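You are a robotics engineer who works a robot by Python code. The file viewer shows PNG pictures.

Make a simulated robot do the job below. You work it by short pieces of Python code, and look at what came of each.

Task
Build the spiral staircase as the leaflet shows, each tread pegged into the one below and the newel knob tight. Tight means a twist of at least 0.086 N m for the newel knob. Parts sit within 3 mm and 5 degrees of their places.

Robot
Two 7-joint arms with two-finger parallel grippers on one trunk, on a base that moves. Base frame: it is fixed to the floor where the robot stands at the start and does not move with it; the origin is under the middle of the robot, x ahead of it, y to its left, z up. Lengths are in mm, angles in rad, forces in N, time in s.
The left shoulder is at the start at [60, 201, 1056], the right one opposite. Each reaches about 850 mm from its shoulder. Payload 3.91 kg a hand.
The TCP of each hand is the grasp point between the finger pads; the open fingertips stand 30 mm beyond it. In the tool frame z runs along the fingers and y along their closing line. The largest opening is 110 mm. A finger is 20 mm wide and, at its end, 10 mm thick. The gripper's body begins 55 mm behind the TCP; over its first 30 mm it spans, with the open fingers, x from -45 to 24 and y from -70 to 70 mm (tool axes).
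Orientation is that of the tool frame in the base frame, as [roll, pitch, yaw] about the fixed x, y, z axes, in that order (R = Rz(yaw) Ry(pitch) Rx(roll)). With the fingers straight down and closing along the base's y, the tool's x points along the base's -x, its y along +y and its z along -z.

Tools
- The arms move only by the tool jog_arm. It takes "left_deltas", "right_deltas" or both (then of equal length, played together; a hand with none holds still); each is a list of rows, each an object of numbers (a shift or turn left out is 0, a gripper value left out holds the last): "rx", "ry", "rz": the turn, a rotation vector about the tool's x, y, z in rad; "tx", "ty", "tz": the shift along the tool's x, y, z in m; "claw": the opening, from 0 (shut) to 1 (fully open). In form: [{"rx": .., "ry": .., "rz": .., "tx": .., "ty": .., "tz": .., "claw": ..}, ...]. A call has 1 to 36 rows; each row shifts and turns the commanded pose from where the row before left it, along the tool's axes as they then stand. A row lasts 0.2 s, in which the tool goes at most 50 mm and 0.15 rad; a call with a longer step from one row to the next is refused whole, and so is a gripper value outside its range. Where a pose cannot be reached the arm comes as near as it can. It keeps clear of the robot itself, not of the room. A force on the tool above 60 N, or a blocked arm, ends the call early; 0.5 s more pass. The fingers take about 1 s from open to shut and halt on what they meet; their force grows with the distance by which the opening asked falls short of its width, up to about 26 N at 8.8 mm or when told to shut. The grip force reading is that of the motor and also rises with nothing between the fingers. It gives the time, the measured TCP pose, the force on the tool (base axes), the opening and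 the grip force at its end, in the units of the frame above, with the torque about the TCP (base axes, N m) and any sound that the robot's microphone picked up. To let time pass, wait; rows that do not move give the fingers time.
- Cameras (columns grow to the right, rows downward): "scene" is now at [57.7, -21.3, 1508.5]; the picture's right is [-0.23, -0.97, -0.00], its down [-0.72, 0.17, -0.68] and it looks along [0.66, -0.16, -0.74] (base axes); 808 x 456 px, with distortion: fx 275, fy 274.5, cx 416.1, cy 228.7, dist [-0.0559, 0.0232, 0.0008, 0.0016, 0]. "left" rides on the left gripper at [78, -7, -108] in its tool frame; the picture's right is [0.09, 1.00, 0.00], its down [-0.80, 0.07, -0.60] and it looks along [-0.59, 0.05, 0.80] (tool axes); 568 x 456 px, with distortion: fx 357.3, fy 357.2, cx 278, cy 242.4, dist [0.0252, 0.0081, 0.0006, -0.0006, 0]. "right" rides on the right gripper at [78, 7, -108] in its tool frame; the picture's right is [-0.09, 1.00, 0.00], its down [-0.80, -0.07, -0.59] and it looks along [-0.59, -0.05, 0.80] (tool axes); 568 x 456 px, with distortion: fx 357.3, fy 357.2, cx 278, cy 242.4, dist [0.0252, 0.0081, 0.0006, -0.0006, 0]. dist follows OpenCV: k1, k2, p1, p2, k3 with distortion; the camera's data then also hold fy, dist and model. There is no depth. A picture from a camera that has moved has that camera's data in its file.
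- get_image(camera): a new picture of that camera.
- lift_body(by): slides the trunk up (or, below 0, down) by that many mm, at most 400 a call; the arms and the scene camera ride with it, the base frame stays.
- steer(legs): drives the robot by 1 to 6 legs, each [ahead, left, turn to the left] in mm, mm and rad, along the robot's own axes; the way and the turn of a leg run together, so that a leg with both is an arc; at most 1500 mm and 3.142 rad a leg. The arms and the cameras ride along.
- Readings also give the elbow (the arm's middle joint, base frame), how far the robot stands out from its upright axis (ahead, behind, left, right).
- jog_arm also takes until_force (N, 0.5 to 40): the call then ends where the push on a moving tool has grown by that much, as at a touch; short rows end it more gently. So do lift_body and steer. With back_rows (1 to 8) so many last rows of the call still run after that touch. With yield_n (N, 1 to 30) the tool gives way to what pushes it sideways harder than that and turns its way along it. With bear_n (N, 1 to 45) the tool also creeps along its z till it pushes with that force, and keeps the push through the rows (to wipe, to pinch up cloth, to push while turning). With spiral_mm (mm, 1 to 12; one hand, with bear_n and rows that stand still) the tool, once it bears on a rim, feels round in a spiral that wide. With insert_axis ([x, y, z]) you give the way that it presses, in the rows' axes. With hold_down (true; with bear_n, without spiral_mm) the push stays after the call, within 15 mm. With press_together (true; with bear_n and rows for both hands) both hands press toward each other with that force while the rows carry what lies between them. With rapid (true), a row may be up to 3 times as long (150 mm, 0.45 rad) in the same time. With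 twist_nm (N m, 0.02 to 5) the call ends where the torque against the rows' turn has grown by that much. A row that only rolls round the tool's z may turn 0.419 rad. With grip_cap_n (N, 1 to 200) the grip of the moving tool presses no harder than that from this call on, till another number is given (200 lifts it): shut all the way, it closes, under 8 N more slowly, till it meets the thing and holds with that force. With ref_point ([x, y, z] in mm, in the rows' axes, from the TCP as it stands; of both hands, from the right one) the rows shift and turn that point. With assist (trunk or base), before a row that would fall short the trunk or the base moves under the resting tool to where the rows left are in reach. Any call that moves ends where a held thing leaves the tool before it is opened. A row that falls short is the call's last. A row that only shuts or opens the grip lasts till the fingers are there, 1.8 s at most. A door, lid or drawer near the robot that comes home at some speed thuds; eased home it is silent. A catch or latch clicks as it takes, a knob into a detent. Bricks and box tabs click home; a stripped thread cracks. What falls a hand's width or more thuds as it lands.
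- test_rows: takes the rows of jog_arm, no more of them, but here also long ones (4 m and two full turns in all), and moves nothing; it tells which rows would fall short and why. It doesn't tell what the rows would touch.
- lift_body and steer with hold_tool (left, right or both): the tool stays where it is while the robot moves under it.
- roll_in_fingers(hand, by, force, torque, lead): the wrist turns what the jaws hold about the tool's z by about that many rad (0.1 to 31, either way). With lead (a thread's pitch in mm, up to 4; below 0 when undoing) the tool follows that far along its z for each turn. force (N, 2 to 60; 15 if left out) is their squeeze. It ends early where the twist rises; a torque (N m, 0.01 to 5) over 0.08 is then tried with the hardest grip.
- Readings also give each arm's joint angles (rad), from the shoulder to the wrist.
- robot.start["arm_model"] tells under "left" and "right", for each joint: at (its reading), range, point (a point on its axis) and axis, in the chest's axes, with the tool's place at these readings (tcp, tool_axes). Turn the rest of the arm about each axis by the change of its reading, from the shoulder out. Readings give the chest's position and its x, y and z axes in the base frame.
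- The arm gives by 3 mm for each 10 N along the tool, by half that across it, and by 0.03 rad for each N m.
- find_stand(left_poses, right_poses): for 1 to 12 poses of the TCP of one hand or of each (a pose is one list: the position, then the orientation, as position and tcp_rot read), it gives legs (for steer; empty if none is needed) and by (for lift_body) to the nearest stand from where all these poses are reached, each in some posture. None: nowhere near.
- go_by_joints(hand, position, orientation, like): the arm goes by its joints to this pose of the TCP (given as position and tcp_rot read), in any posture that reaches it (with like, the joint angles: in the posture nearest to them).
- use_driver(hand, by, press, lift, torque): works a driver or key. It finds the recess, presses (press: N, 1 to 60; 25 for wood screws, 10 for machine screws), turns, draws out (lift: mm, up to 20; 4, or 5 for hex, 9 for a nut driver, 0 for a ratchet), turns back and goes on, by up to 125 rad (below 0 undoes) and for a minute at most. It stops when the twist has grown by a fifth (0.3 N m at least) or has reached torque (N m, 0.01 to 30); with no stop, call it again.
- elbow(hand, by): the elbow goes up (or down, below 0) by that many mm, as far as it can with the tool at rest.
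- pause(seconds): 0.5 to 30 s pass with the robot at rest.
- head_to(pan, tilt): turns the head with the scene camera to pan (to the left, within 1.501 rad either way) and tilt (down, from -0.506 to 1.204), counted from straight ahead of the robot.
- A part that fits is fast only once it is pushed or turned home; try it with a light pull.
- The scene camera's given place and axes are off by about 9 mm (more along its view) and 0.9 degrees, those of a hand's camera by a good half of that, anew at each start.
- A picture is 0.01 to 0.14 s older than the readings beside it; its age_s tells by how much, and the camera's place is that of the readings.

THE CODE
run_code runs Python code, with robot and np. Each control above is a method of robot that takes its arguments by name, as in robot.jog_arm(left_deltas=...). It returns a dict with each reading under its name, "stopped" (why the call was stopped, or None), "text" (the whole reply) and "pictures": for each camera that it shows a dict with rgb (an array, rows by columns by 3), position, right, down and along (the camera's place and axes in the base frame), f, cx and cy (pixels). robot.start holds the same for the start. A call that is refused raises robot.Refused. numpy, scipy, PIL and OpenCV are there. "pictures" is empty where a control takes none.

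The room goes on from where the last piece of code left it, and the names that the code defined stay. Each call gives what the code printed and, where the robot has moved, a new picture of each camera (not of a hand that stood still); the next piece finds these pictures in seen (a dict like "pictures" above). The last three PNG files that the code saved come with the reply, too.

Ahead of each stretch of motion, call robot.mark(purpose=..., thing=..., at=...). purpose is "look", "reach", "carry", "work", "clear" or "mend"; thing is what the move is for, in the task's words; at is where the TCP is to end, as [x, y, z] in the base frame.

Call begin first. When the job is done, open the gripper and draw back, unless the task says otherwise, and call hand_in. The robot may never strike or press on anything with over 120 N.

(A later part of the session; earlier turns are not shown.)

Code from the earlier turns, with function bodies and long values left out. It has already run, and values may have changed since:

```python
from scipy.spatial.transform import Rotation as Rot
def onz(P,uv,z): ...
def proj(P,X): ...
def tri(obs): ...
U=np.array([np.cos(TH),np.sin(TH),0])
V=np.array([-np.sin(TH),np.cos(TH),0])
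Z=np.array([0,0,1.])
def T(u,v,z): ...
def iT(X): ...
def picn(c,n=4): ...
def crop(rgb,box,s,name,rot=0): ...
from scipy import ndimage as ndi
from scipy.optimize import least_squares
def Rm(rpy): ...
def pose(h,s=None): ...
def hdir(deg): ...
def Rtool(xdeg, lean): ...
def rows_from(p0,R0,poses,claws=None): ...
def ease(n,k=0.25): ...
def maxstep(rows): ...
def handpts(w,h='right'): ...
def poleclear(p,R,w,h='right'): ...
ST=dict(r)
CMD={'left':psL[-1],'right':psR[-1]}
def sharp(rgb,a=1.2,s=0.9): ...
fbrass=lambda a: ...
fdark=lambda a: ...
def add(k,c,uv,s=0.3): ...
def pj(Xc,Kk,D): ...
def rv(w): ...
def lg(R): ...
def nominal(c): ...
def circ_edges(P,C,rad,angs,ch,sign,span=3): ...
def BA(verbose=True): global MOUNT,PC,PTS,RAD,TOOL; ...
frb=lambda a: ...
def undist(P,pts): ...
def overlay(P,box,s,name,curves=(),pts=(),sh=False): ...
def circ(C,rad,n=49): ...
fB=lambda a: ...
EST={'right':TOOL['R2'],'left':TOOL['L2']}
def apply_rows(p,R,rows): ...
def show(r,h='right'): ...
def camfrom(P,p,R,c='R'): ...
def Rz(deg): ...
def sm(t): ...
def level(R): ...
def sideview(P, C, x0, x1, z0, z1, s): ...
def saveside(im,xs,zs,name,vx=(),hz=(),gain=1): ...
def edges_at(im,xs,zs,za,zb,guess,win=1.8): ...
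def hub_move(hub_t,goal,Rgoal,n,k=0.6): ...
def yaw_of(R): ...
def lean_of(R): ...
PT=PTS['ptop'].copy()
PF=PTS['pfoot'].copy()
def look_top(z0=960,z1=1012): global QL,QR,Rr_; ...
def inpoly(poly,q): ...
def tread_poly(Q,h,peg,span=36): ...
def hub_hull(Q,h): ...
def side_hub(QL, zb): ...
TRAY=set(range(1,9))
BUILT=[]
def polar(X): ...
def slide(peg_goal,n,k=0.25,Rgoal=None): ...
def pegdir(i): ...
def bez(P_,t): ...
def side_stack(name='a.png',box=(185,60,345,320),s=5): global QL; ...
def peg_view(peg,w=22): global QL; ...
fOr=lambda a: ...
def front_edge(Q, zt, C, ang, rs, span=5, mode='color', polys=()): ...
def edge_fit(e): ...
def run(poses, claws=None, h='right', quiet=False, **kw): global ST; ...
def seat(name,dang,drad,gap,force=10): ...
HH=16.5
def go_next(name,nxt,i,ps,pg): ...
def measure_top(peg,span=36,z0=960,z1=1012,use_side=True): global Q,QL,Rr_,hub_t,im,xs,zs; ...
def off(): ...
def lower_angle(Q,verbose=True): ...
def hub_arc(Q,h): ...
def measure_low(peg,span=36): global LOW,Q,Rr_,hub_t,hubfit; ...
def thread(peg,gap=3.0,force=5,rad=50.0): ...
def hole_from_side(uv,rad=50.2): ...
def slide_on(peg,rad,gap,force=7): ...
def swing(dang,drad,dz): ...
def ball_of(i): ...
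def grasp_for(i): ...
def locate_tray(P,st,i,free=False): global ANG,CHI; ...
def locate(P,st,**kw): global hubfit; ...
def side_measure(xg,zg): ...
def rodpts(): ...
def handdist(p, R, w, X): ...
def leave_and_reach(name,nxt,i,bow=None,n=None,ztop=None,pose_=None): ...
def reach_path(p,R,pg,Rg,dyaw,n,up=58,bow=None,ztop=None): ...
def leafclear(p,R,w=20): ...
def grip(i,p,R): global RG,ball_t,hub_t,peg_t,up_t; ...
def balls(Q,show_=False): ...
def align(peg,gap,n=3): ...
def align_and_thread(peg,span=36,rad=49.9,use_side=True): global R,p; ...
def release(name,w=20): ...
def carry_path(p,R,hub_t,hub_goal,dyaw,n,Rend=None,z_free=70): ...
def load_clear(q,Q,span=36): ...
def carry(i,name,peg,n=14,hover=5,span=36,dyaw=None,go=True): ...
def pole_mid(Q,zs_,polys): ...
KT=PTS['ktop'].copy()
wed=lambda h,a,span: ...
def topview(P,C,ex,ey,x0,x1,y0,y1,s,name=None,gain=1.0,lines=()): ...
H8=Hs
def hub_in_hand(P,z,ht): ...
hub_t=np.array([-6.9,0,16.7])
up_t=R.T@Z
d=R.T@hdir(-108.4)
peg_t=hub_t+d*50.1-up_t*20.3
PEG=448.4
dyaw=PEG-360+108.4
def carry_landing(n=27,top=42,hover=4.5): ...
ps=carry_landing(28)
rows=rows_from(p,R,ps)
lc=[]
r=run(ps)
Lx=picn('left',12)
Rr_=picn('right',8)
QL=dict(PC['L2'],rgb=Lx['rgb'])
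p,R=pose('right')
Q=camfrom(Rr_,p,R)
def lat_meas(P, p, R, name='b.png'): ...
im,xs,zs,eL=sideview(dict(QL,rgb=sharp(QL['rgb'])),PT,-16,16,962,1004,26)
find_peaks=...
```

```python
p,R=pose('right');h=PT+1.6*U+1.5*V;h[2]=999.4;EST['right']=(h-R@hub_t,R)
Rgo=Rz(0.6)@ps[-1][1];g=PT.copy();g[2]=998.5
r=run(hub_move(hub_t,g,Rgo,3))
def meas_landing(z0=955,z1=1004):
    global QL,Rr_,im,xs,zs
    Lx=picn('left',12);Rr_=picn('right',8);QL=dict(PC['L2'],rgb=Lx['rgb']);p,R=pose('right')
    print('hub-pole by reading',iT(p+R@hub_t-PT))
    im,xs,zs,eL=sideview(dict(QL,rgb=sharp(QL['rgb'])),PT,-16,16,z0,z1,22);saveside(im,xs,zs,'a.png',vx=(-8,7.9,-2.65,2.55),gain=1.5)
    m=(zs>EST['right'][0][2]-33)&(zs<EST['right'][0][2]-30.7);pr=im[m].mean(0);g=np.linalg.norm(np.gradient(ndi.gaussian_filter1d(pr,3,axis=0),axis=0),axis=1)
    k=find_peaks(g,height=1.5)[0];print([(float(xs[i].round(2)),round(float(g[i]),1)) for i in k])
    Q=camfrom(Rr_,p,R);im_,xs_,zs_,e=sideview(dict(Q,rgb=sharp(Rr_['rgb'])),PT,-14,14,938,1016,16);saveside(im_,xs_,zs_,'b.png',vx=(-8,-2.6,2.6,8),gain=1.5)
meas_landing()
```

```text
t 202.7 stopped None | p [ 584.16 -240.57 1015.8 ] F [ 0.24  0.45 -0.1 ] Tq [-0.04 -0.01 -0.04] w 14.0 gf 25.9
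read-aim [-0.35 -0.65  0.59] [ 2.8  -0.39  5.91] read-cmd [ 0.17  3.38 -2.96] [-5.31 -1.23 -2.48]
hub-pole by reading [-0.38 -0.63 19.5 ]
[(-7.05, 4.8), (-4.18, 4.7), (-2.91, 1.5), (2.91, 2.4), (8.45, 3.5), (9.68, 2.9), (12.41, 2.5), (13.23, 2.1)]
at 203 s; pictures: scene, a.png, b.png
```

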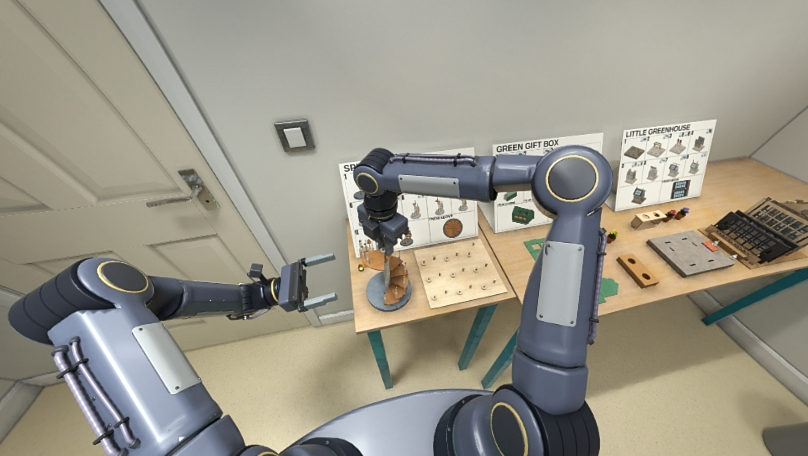

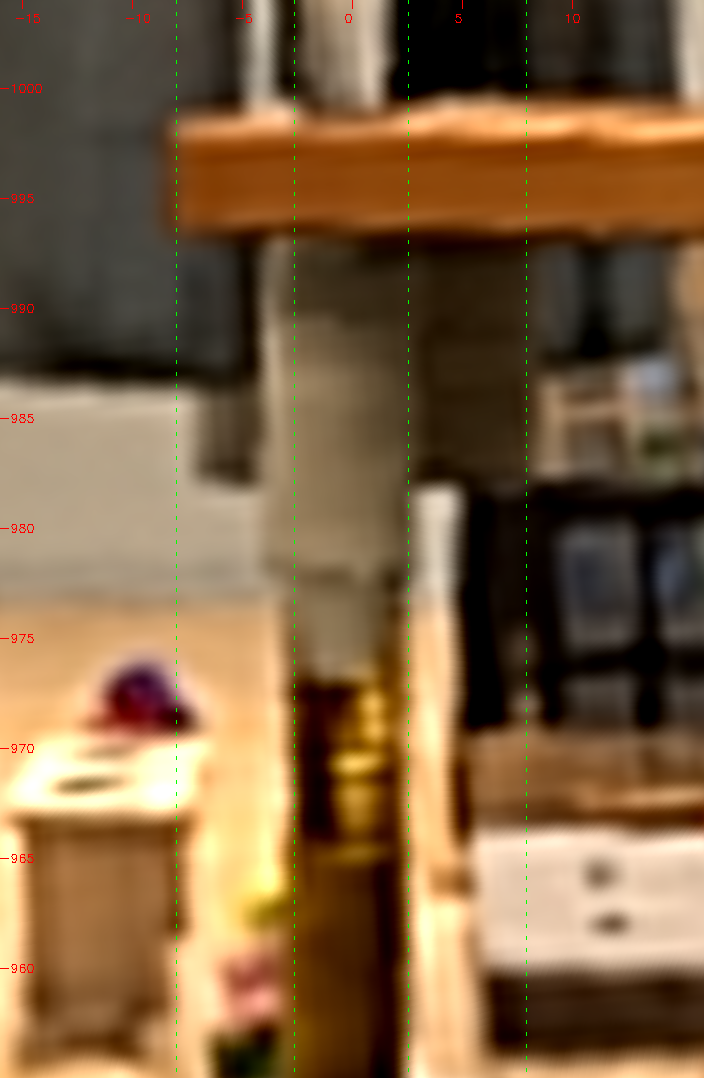

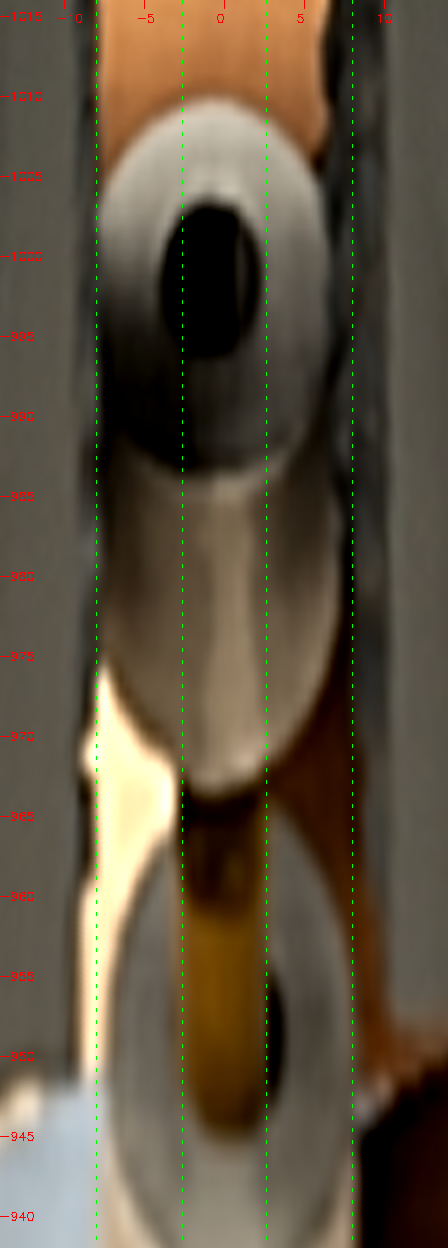

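```python
p,R=pose('right');h=PT-0.75*U+0.5*V;h[2]=999.2;p=h-R@hub_t;EST['right']=(p,R)
peg_t=R.T@(h+hdir(88.5)*50.1-Z*20.6-p);print(peg_t,HH)
r=thread(PEG,gap=1.5,rad=50.1,force=7)
peg_view(88.4,w=30);Rr_=picn('right',8);p,R=pose('right');Q=camfrom(Rr_,p,R);print('hub-pole by reading',iT(p+R@hub_t-PT),polar(p+R@peg_t))
overlay(Q,(200,120,380,300),6,'b.png',[circ(p+R@hub_t,8),circ(PT,2.5)])
```

```text
[-45.93 -31.31  37.45] 16.5
t 205.7 stopped None | p [ 586.5  -241.47  990.8 ] F [-1.7  -0.12  1.7 ] Tq [ 0.    0.07 -0.02] w 14.0 gf 26.3
read-aim [ 1.9  -1.49  0.01] [1.59 1.21 2.75] read-cmd [ 1.69  3.02 -2.86] [-3.72 -0.02  0.27]
hub-pole by reading [ 1.94 -1.5  -5.49] (48.74, 86.35, 138.4)
at 206 s; pictures: scene, right, a.png, b.png
```

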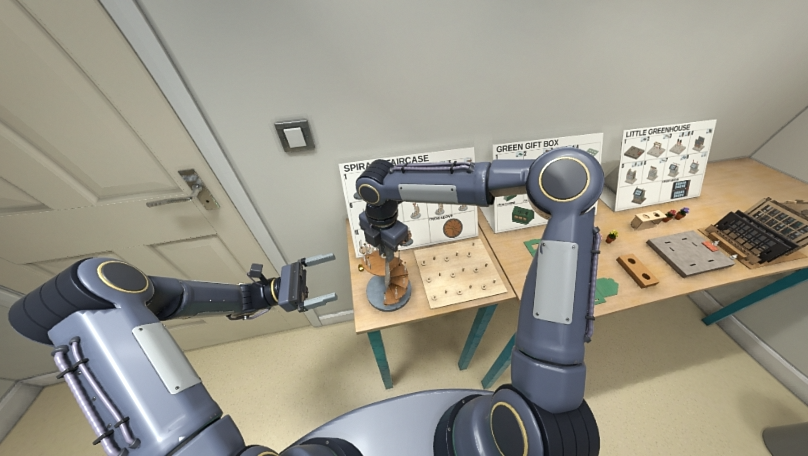

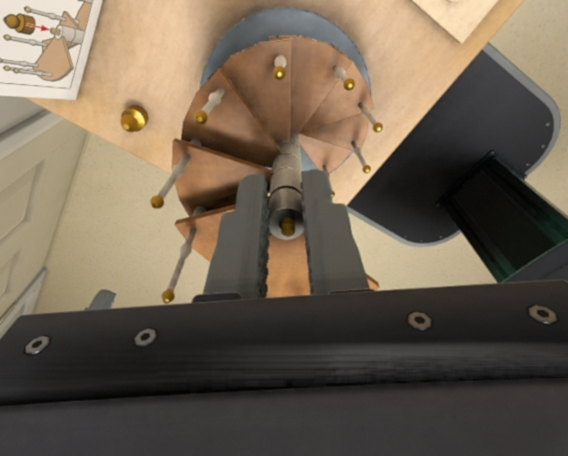

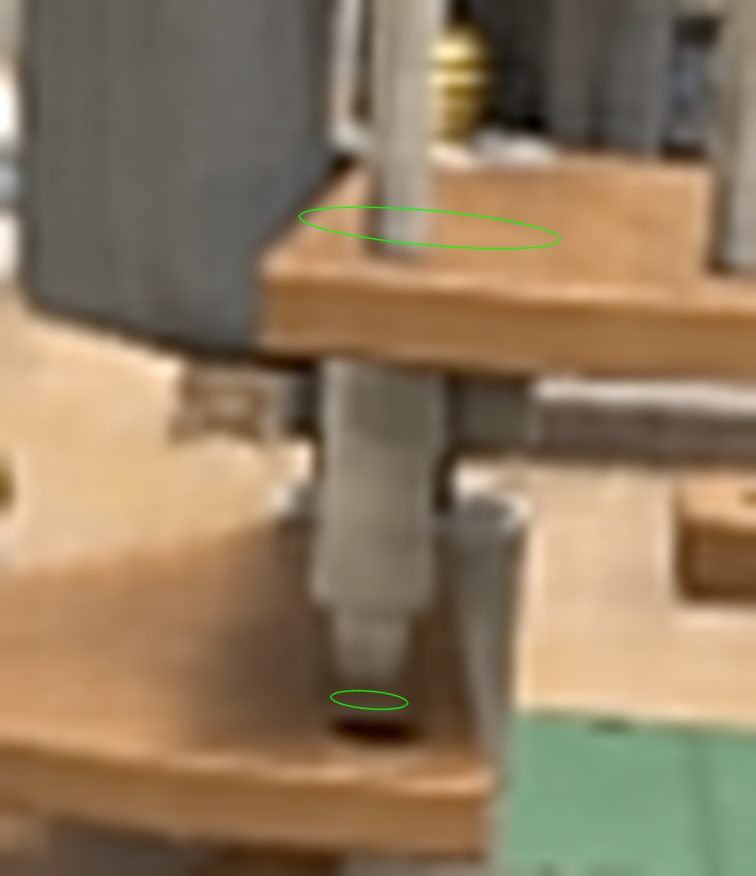

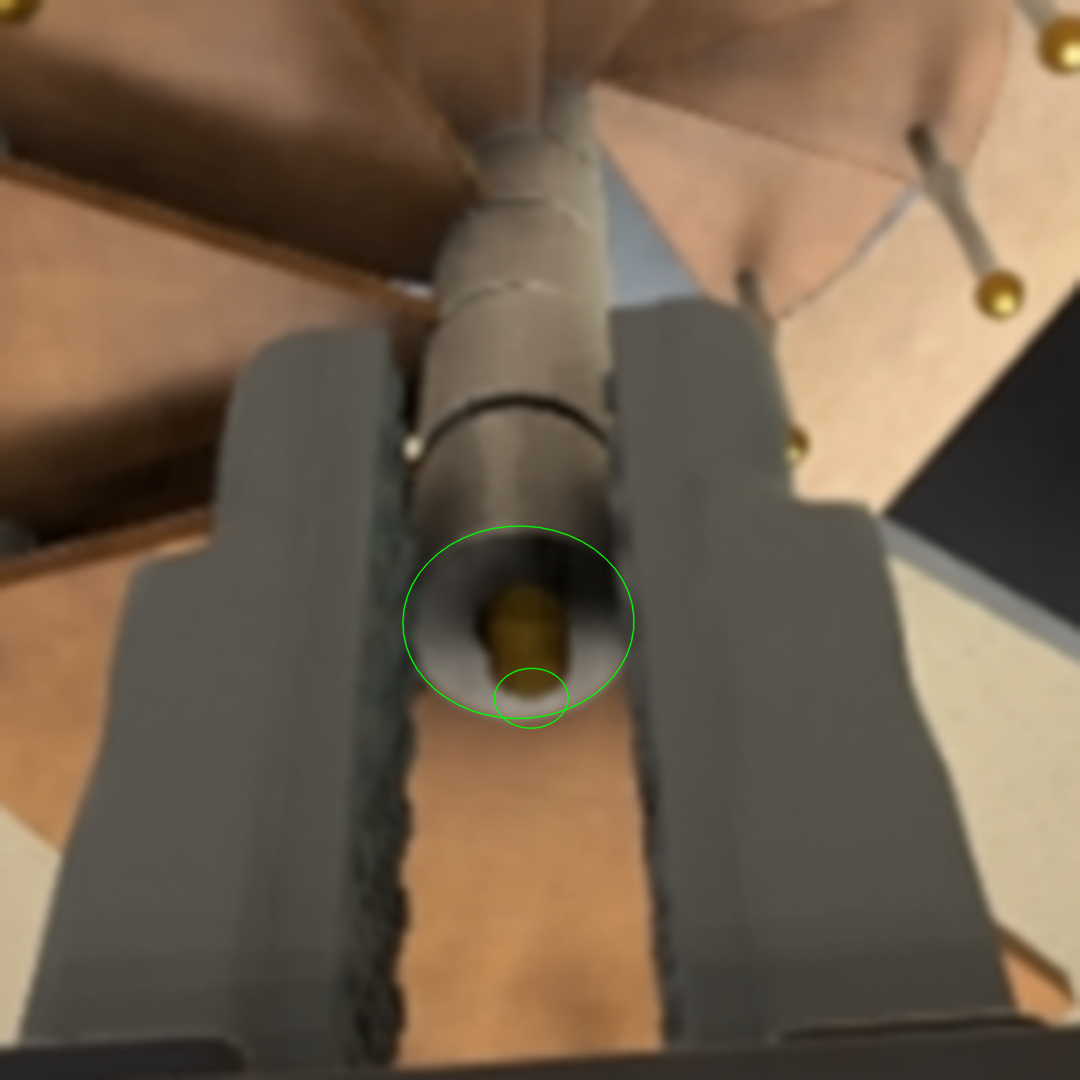

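```python
p,R=EST['right'];q=p-0.7*U+0.3*V;gap=4.8
robot.mark(purpose='work',thing='landing',at=[float(x) for x in q-Z*gap])
ds=[0.3,0.9]+list(np.arange(2.0,gap-.5,1.3))+list(gap+np.arange(0,5.1,.8))
z0=pose('right')[0][2]
r=run([(q-Z*d,R) for d in ds],until_force=11);print('sank',z0-pose('right')[0][2])
peg_view(88.4,w=30);side_stack('c.png',(165,20,345,320),4);Rr_=picn('right',8);p,R=pose('right');Q=camfrom(Rr_,p,R);print('hub-pole by reading',iT(p+R@hub_t-PT),polar(p+R@peg_t))
print(balls(Q))
```

```text
t 208.7 stopped stopped in row 11 (right hand): the force on the tool changed by as much as was asked; the commanded pose now lies on the row's line, as far along as the tool got | p [ 586.42 -241.03  985.2 ] F [-0.87 -0.47  1.9 ] Tq [-0.02  0.02  0.03] w 14.0 gf 26.1
["stopped in row 11 (right hand): the force on the tool changed by as much as was asked; the commanded pose now lies on the row's line, as far along as the tool got"]
read-aim [0. 0. 0.] [0. 0. 0.] read-cmd [0. 0. 0.] [-7.06  2.71 -0.72]
sank 5.599999999999909
hub-pole by reading [  1.82  -1.11 -11.09] (49.05, 86.52, 132.6)
[(42.43, 174.29), (48.03, 200.1), (49.07, 237.63), (50.96, 273.29), (52.11, 307.6), (52.1, 341.8), (51.38, 15.32), (49.0, 48.86)]
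at 209 s; pictures: scene, right, a.png, c.png
```

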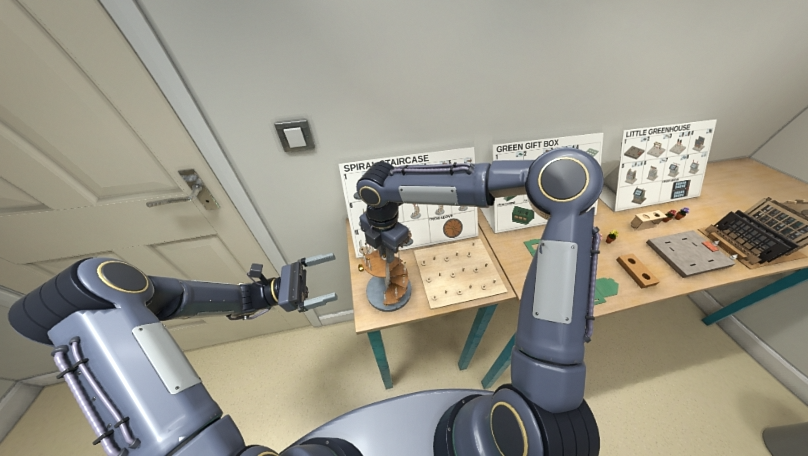

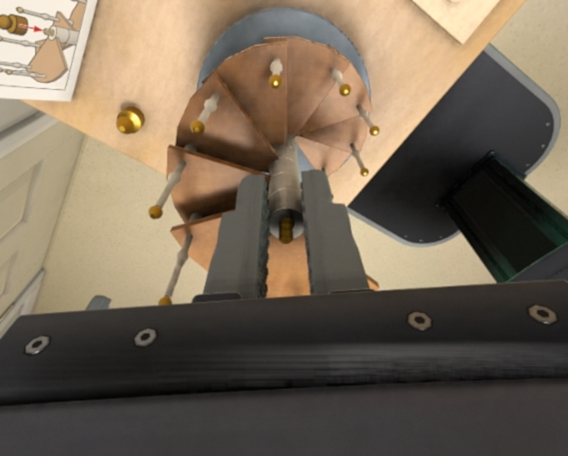

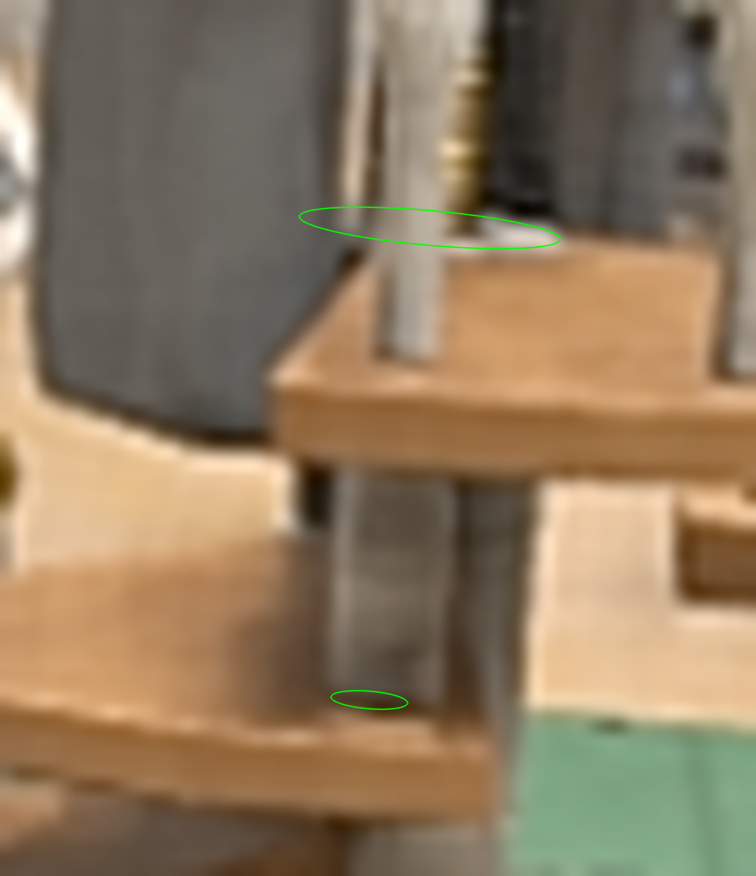

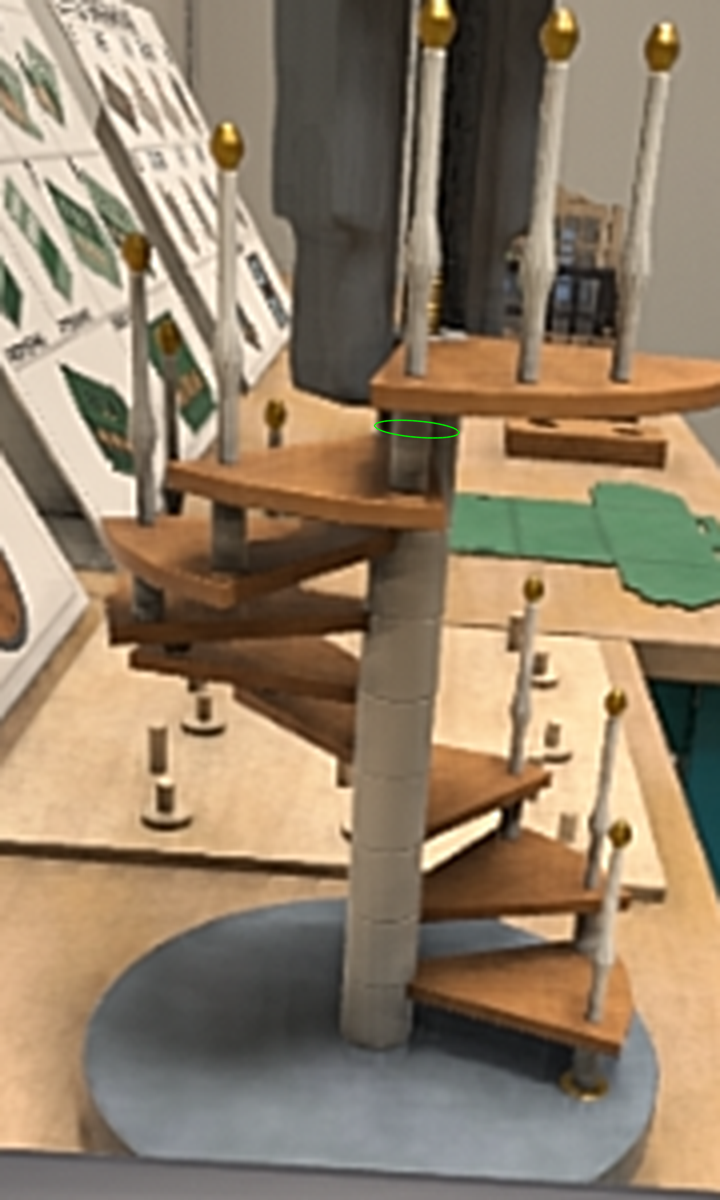

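```python
BUILT.append((np.r_[PF[:2],968.6],449.0))
PK1=picn('right',16);PK1p=pose('right')
crop(sharp(PK1['rgb']),(100,90,160,150),14,'a.png');crop(sharp(PK1['rgb']),(0,0,100,110),9,'b.png')
S=picn('scene',16);q=proj(S,KT)[0];crop(sharp(S['rgb']),(q[0]-20,q[1]-35,q[0]+30,q[1]+15),18,'c.png')
am=robot.start['arm_model']['right'];print(am)
```

```text
{'at': [0.08587, 0.03054, 0.26267, 1.75458, -0.3564, 1.42925, 0.24173], 'range': [[-2.25147, 2.25147], [-1.46608, 2.05949], [-2.56563, 2.56563], [0.03491, 2.6529], [-2.86234, 2.86234], [-2.00713, 2.00713], [-3.00197, 3.00197]], 'point': [[58.7, -145.8, -150.8], [58.5, -200.9, 0.4], [61.4, -235.9, 95.5], [68.3, -317.5, 317.5], [164.3, -294.0, 303.7], [368.4, -244.0, 274.4], [368.7, -244.1, 204.4]], 'axis': [[0.0014, 0.3425, -0.9395], [0.0853, 0.9361, 0.3413], [0.029, -0.3448, 0.9383], [-0.1761, 0.9222, 0.3443], [0.9621, 0.2353, -0.1381], [-0.2378, 0.9713, -0.0014], [0.0032, -0.0007, -1.0]], 'slides': [False, False, False, False, False, False, False], 'tcp': [369.1, -244.2, 69.4], 'tool_axes': [[-1.0, 0.0016, -0.0032], [0.0016, 1.0, -0.0007], [0.0032, -0.0007, -1.0]]}
at 209 s; pictures: a.png, b.png, c.png
```

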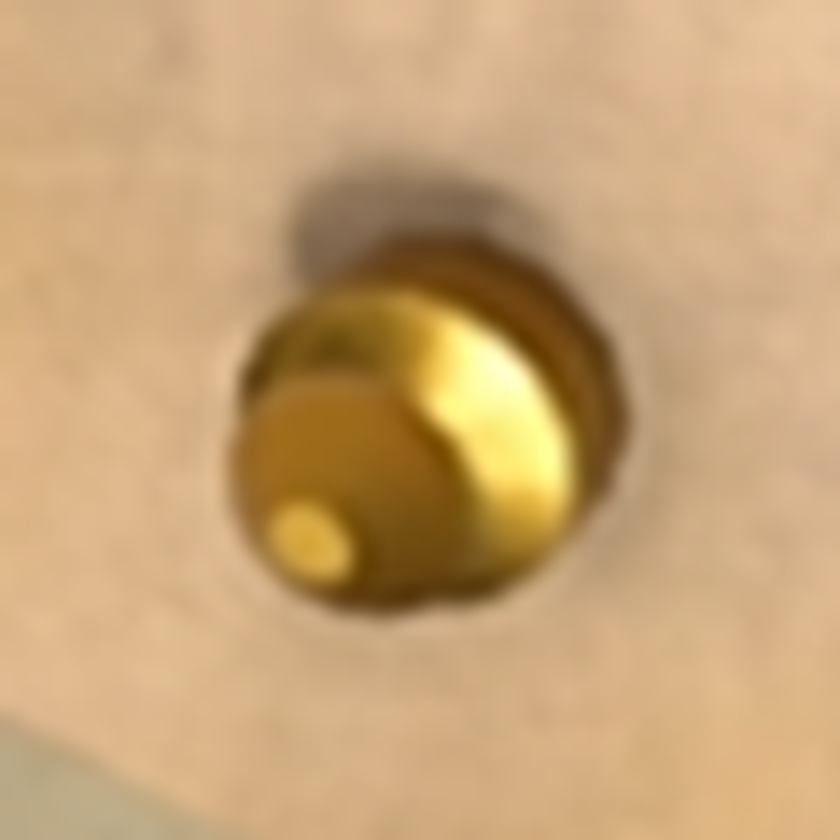

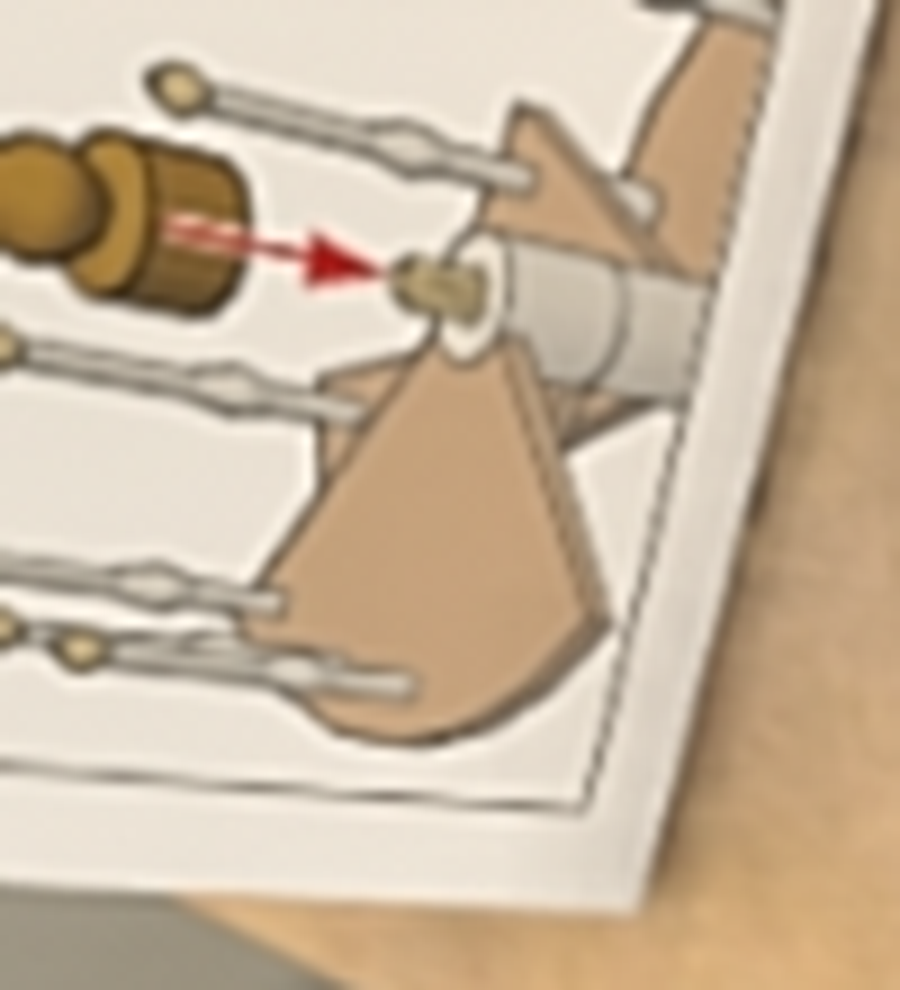

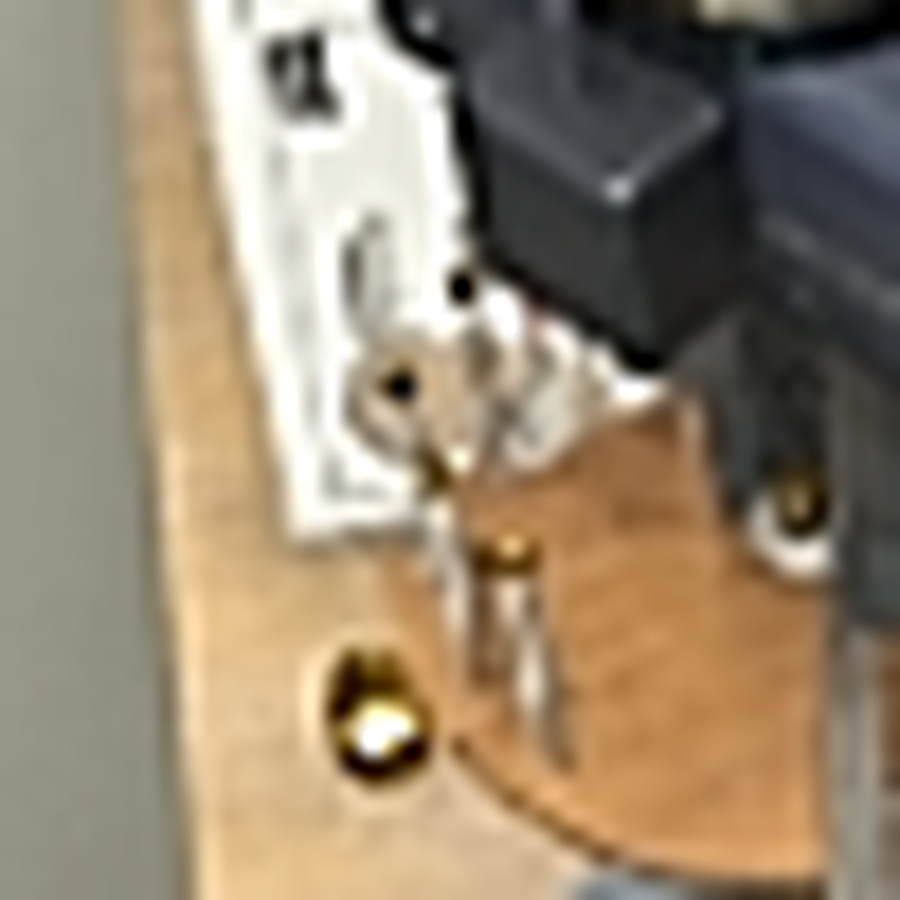

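```python
p,R=PK1p;p=p-(p+R@hub_t-PT)*[.8,.8,0];QK=camfrom(PK1,p,R)
top_uv=np.array([312,540])/14+[100,90]-.5
S=dict(PC['S2'],rgb=S['rgb'])
for z in(824,828,832): print(z,iT(onz(QK,top_uv,z)))
# body rim points
rim0=np.array([(385,245),(430,232),(490,250),(560,300),(605,350),(628,420),(612,490)])/14+[100,90]-.5
rim1=np.array([(245,385),(275,330),(330,295),(395,288),(460,308),(520,360),(565,430),(578,490),(560,545),(510,585),(450,603)])/14+[100,90]-.5
def cfit(uvs,z):
    X=np.array([onz(QK,q,z)[:2] for q in uvs]);s=least_squares(lambda c:np.hypot(*(X-c[:2]).T)-c[2],np.r_[X.mean(0),10]);return iT(np.r_[s.x[:2],z]),s.x[2].round(2)
print(cfit(rim0,800))
for z in(810,812,814,816): print(cfit(rim1,z))
def fk(q,st=None):
    st=st or ST;pts=[np.array(a,float) for a in am['point']]+[np.array(am['tcp'],float)];ax=[np.array(a,float) for a in am['axis']];A=np.array(am['tool_axes'],float).T
    for j in range(7):
        M=Rot.from_rotvec(ax[j]/np.linalg.norm(ax[j])*(q[j]-am['at'][j])).as_matrix()
        for k in range(j+1,8): pts[k]=pts[j]+M@(pts[k]-pts[j])
        for k in range(j+1,7): ax[k]=M@ax[k]
        A=M@A
    C=np.array(st['chest axes']).T;c=np.array(st['chest position']);return np.array([c+C@a for a in pts]),C@A
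pts,A=fk(ST['right_joint angles']);print(np.array([iT(a) for a in pts]),iT(pose('right')[0]),iT(np.array(ST['right_elbow'])),ST['right_joint angles'])
```

```text
824 [ 678.49 -161.95  824.  ]
828 [ 677.71 -164.06  828.  ]
832 [ 676.94 -166.17  832.  ]
(array([ 678.17, -162.17,  800.  ]), np.float64(8.92))
(array([ 678.05, -162.71,  810.  ]), np.float64(8.75))
(array([ 677.68, -163.71,  812.  ]), np.float64(8.68))
(array([ 677.32, -164.71,  814.  ]), np.float64(8.62))
(array([ 676.95, -165.7 ,  816.  ]), np.float64(8.56))
[[ 170.35 -339.42  905.43]
 [ 170.37 -394.46 1056.65]
 [ 242.68 -422.28 1122.03]
 [ 411.56 -487.04 1274.6 ]
 [ 466.94 -408.38 1248.04]
 [ 584.65 -241.12 1191.59]
 [ 584.8  -240.95 1121.59]
 [ 584.96 -240.67  986.59]] [ 586.42 -241.03  985.2 ] [ 412.29 -486.89 1275.9 ] [0.049, 0.796, 0.744, 1.562, -0.834, 1.299, -1.264]
at 209 s; pictures: none, as the robot has not moved
```

```python
KC=T(678.5,-162.4,800.0)
XK=33.0;Rk=Rtool(XK,0);pk=KC+Z*32.7
p,R=pose('right');p=np.r_[(PT-R@hub_t)[:2]+0.8*(U[:2])-0.4*V[:2],985.3];R=CMD['right'][1];EST['right']=(p,R)
dy=(XK-yaw_of(R))%360;print(dy)
def knob_reach(p,R,n=16,end=20):
    ps=[(p+Z*6,R),(p+Z*22,R)]
    a=p+Z*22;b=pk+Z*150
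    ctl=[a,a+Z*55,np.r_[a[:2],1075],np.r_[b[:2],1085],np.r_[b[:2],1060],b]
    corr=lg(Rz(-dy)@Rk@R.T)/1000;m=13;ss=np.r_[0,ease(m,.2),np.ones(n)]
    for i in range(1,n+1):
        s=min(1,ss[i-1]);ps.append((bez(ctl,i/n),Rz(dy*s)@Rot.from_rotvec(corr*s).as_matrix()@R))
    ps+=[(pk+Z*d,Rk) for d in(122,94,68,45,28,end)]
    return ps
def stairpts():
    X=[rodpts()]
    X.append([PF*[1,1,0]+hdir(a)*50.5+Z*(968.6+d) for a in(109,129) for d in(5,15,25,35,47)])
    for i,(hh,a) in enumerate(BUILT):
        X.append([PF*[1,1,0]+hdir(b)*r_+Z*(hh[2]-d) for b in np.linspace(a-7,a+(84 if i==8 else 42),14) for r_ in(35,58) for d in(0,4)])
    return np.vstack(X)
SP=stairpts()
def armdist(p,R,w):
    x=(SP-p)@R;d=np.hypot(np.maximum(0,np.hypot(x[:,0],x[:,1])-46),np.maximum(0,np.maximum(x[:,2]+115,-250-x[:,2])));return min(handdist(p,R,w,SP),d.min())
ps=knob_reach(p,R);rows=rows_from(p,R,ps);print(len(rows),maxstep(rows))
print('stair',[round(armdist(q,Q,32)) for q,Q in ps]);print('pole',[round(poleclear(q,Q,32)) for q,Q in ps]);print('leaf',[round(leafclear(q,Q,32)) for q,Q in ps])
pl,Rl=pose('left');dL=-50*U+12*V
LP=handpts(110,'left')@Rl.T+pl+dL
print('left',[round(handdist(q,Q,32,LP)) for q,Q in ps])
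sl=np.r_[ease(9),np.ones(len(ps)-9)];lps=[(CMD['left'][0]+dL*s,CMD['left'][1]) for s in sl];lrows=rows_from(*CMD['left'],lps)
print(robot.test_rows(right_deltas=rows,left_deltas=lrows)['text'])
```

```text
85.66961072953174
24 (np.float64(28.000000000913605), np.float64(0.13424273115363036))
stair [10, 16, 19, 20, 23, 28, 33, 37, 40, 44, 48, 51, 55, 58, 60, 61, 60, 49, 31, 27, 20, 18, 18, 18]
pole [15, 15, 20, 30, 38, 45, 51, 57, 63, 71, 79, 89, 98, 104, 108, 110, 110, 95, 81, 76, 76, 76, 76, 76]
leaf [192, 201, 209, 215, 219, 221, 220, 217, 212, 206, 197, 181, 165, 149, 135, 123, 112, 101, 86, 71, 57, 45, 36, 32]
left [117, 121, 125, 128, 129, 129, 127, 124, 121, 117, 113, 108, 103, 97, 90, 83, 76, 72, 65, 43, 31, 29, 29, 29]
every row is in reach
at 209 s; pictures: scene
```

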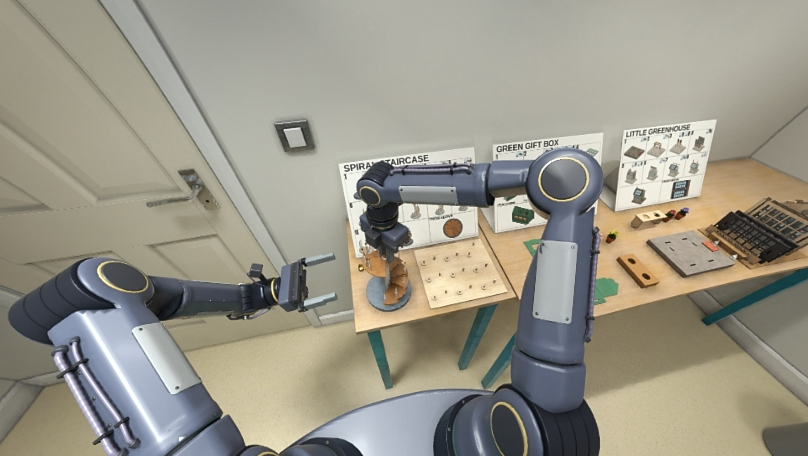

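```python
S=picn('scene',16);S2=dict(PC['S2'],rgb=S['rgb']);p_,R_=pose('right')
def ring(z,r_): return np.array([p_+R_@np.array([r_*np.cos(a),r_*np.sin(a),z]) for a in np.linspace(0,6.284,40)])
def rect(z,x0,x1,y0,y1): return np.array([p_+R_@np.array([x,y,z]) for x,y in((x0,y0),(x1,y0),(x1,y1),(x0,y1),(x0,y0))])
overlay(S2,(335,135,445,275),8,'a.png',[rect(-55,-45,24,-70,70),(rect(-85,-45,24,-70,70),(255,255,0)),(ring(-125,46),(255,0,0)),(ring(-160,46),(255,0,0)),(ring(-205,46),(255,0,255))],sh=True)
crop(sharp(S['rgb'])*1.5,(335,135,445,275),8,'b.png')
crop(sharp(S['rgb'])*1.5,(190,240,350,335),7,'c.png')
```

```text
at 209 s; pictures: a.png, b.png, c.png
```

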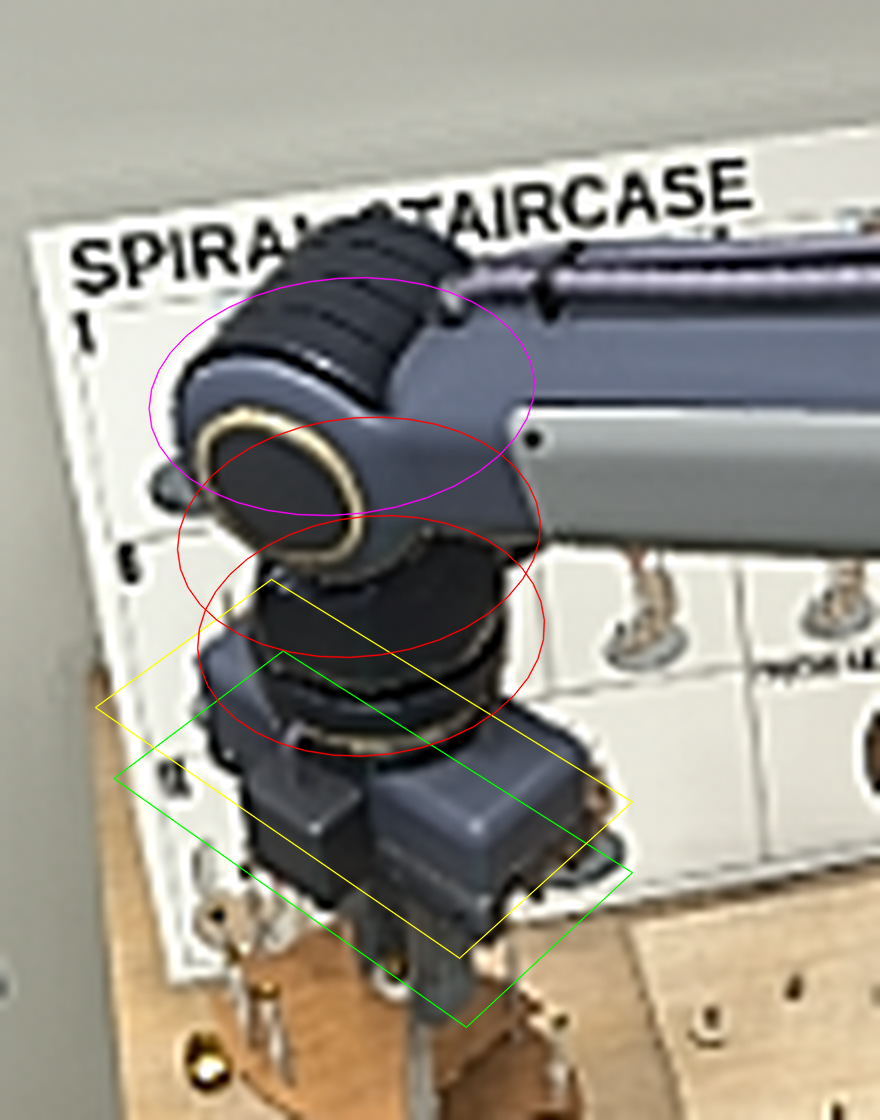

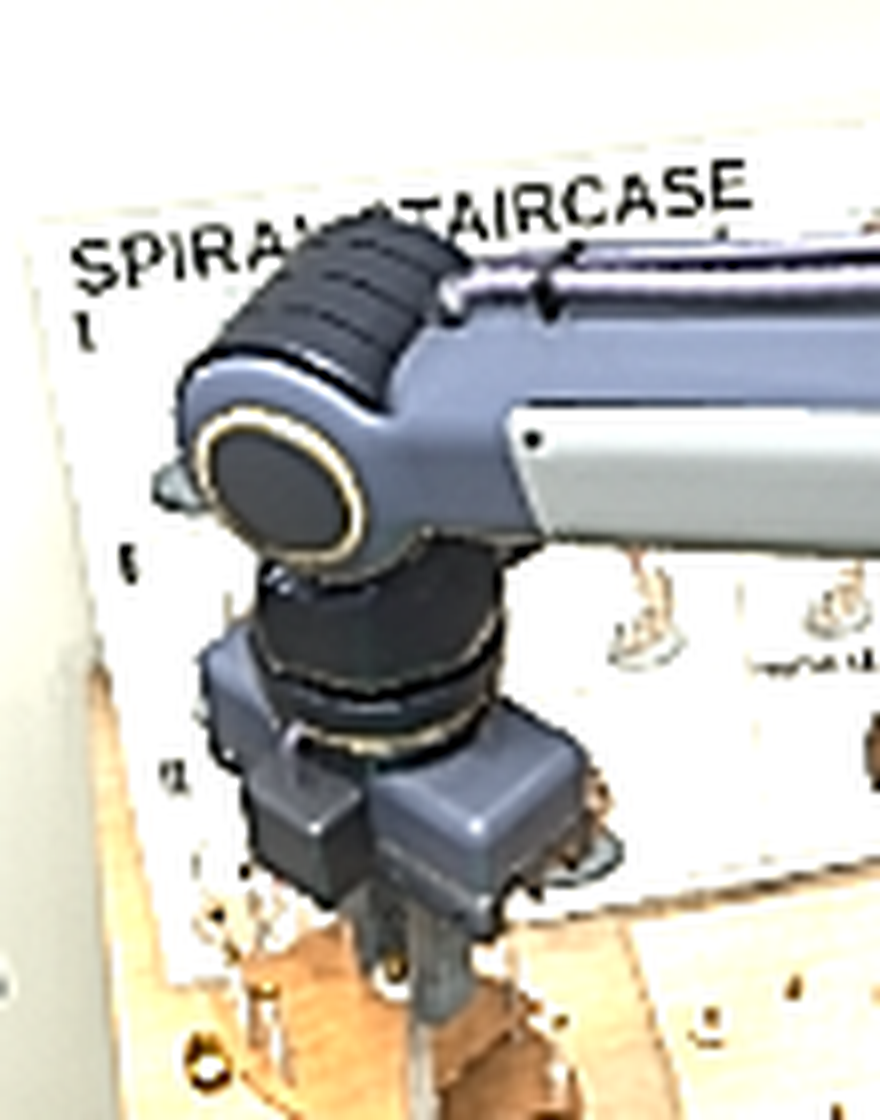

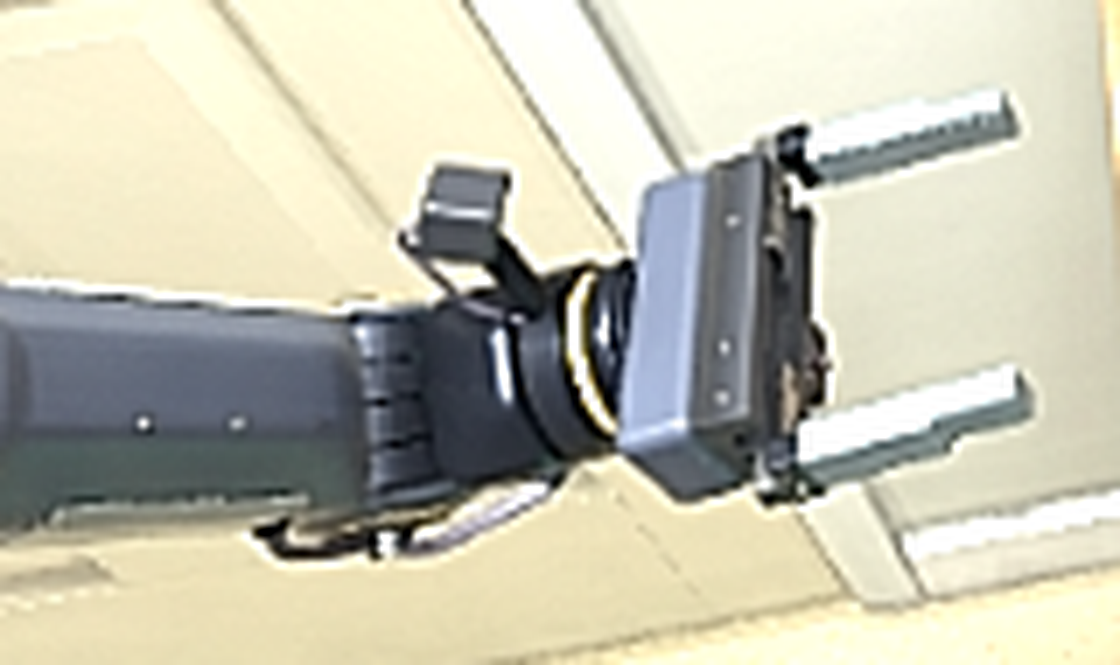

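```python
def run2(ps,lps,claws=None,lclaws=None,**kw):
    global ST
    pe,Re=EST['right'];pc,Rc=CMD['right'];cp=[(pc+(q-pe),Q@Re.T@Rc) for q,Q in ps]
    r=robot.jog_arm(right_deltas=rows_from(pc,Rc,cp,claws),left_deltas=rows_from(*CMD['left'],lps,lclaws),**kw);ST=dict(r)
    CMD['right']=cp[-1];EST['right']=ps[-1];CMD['left']=lps[-1]
    if r['stopped']:
        for h in('left','right'): EST[h]=pose(h);CMD[h]=(EST[h][0],CMD[h][1])
    show(r);show(r,'left');p,R=pose('right');print('read-aim',iT(p-EST['right'][0]),iT(lg(R@EST['right'][1].T)));return r
L_old=picn('left',12);pl_old=pose('left')
r=release('landing',w=32)
robot.mark(purpose='reach',thing='newel knob',at=[float(x) for x in pk])
r=run2(ps,lps);print(r['right_joint angles'],iT(np.array(r['right_elbow'])))
PK2=picn('right',12);PK2p=pose('right');Q=camfrom(PK2,*PK2p)
overlay(Q,(200,100,380,280),6,'b.png',[circ(KC,8.8),circ(KC+Z*9.5,8.8),circ(KC+Z*24,2)])
```

```text
t 215.0 stopped None | p [ 680.53 -164.16  851.2 ] F [0.65 0.43 0.  ] Tq [-0.01 -0.02 -0.06] w 31.9 gf 0.0
t 215.0 stopped None | p [525.89 -65.84 937.5 ] F [ 0.23 -0.28  0.2 ] Tq [-0.03 -0.   -0.03] w 109.9 gf 0.1
read-aim [ 2.03 -1.76 -1.5 ] [-8.55 -0.76 -4.94]
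[-0.044, 1.347, 0.798, 1.072, -1.169, 1.332, -2.775] [ 499.19 -407.59 1136.1 ]
at 215 s; pictures: scene, right, left, b.png
```

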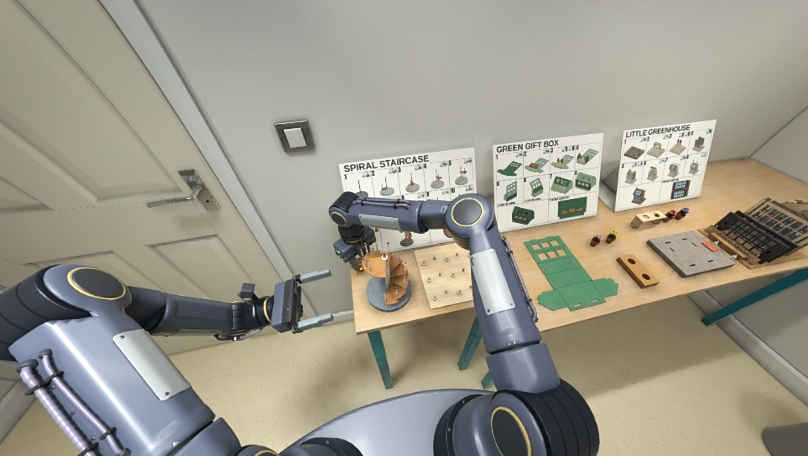

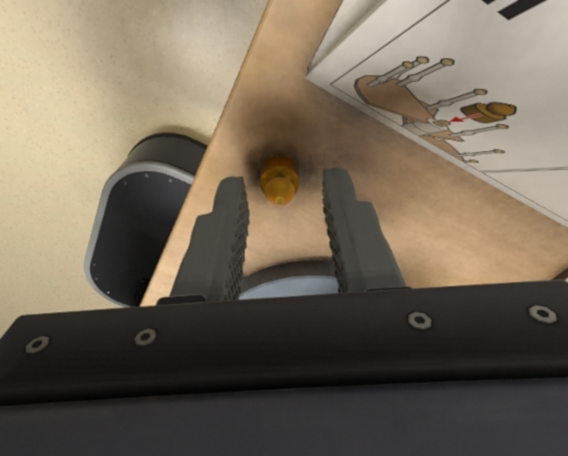

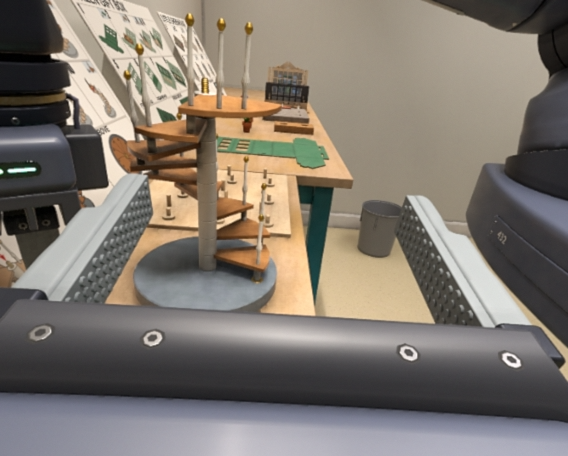

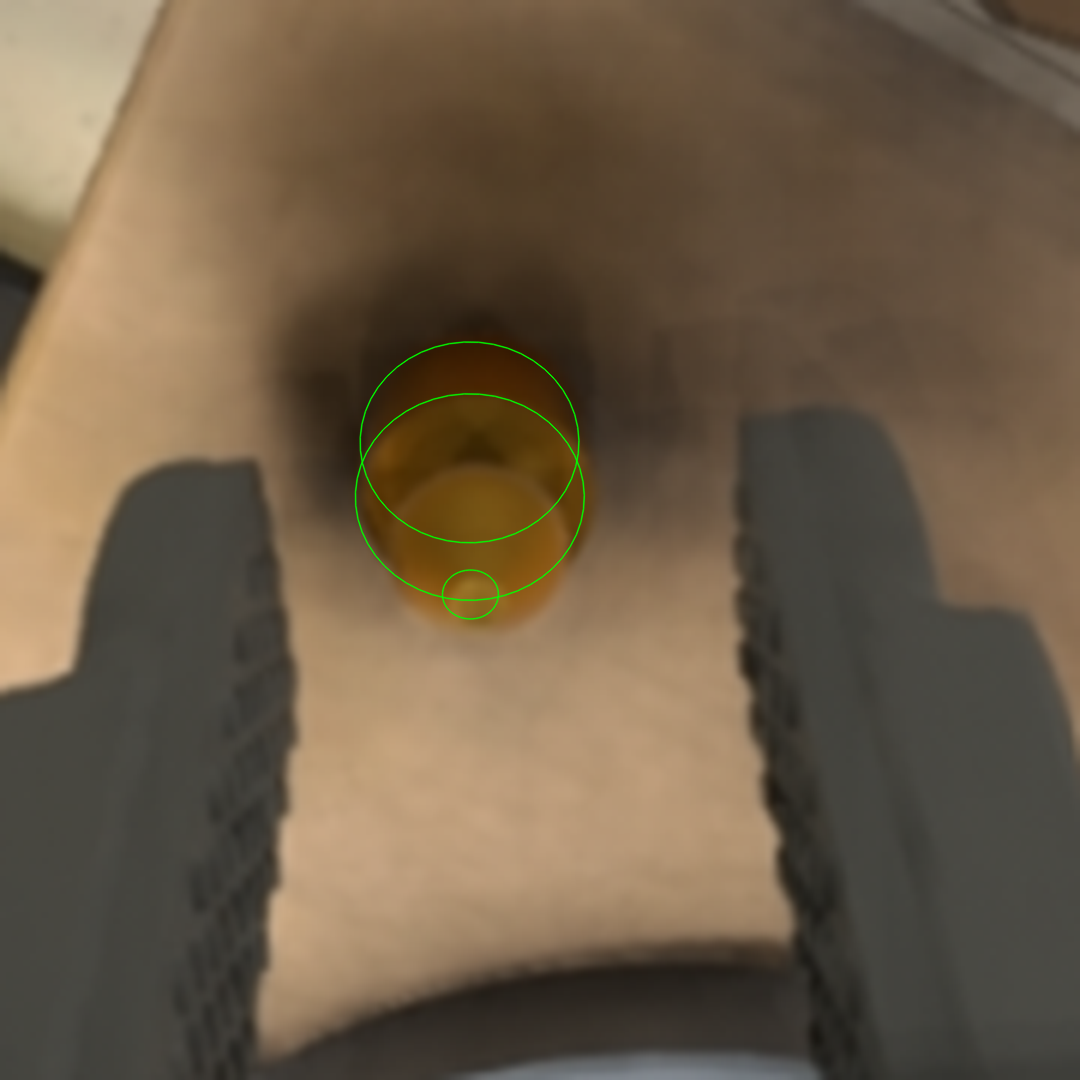

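```python
Q2=camfrom(PK2,*PK2p)
a=PK2['rgb'][140:220,245:315].astype(float);b=np.clip((a/ np.array([150,110,70]))**0.8*255,0,255)
crop(b,(0,0,70,80),13,'a.png')
y=(a[...,0]+a[...,1])/(2*a[...,2]+20);y=(y-y.min())/(y.max()-y.min())*255
crop(np.dstack([y]*3),(0,0,70,80),13,'b.png')
X,res=tri([(QK,top_uv),(Q2,(279.6,198.8))]);print(iT(X),res)
Lx=picn('left',16);crop(sharp(Lx['rgb']),(100,0,300,320),4,'c.png')
```

```text
[ 678.69 -162.64  824.64] [0.5, 0.5]
at 215 s; pictures: a.png, b.png, c.png
```

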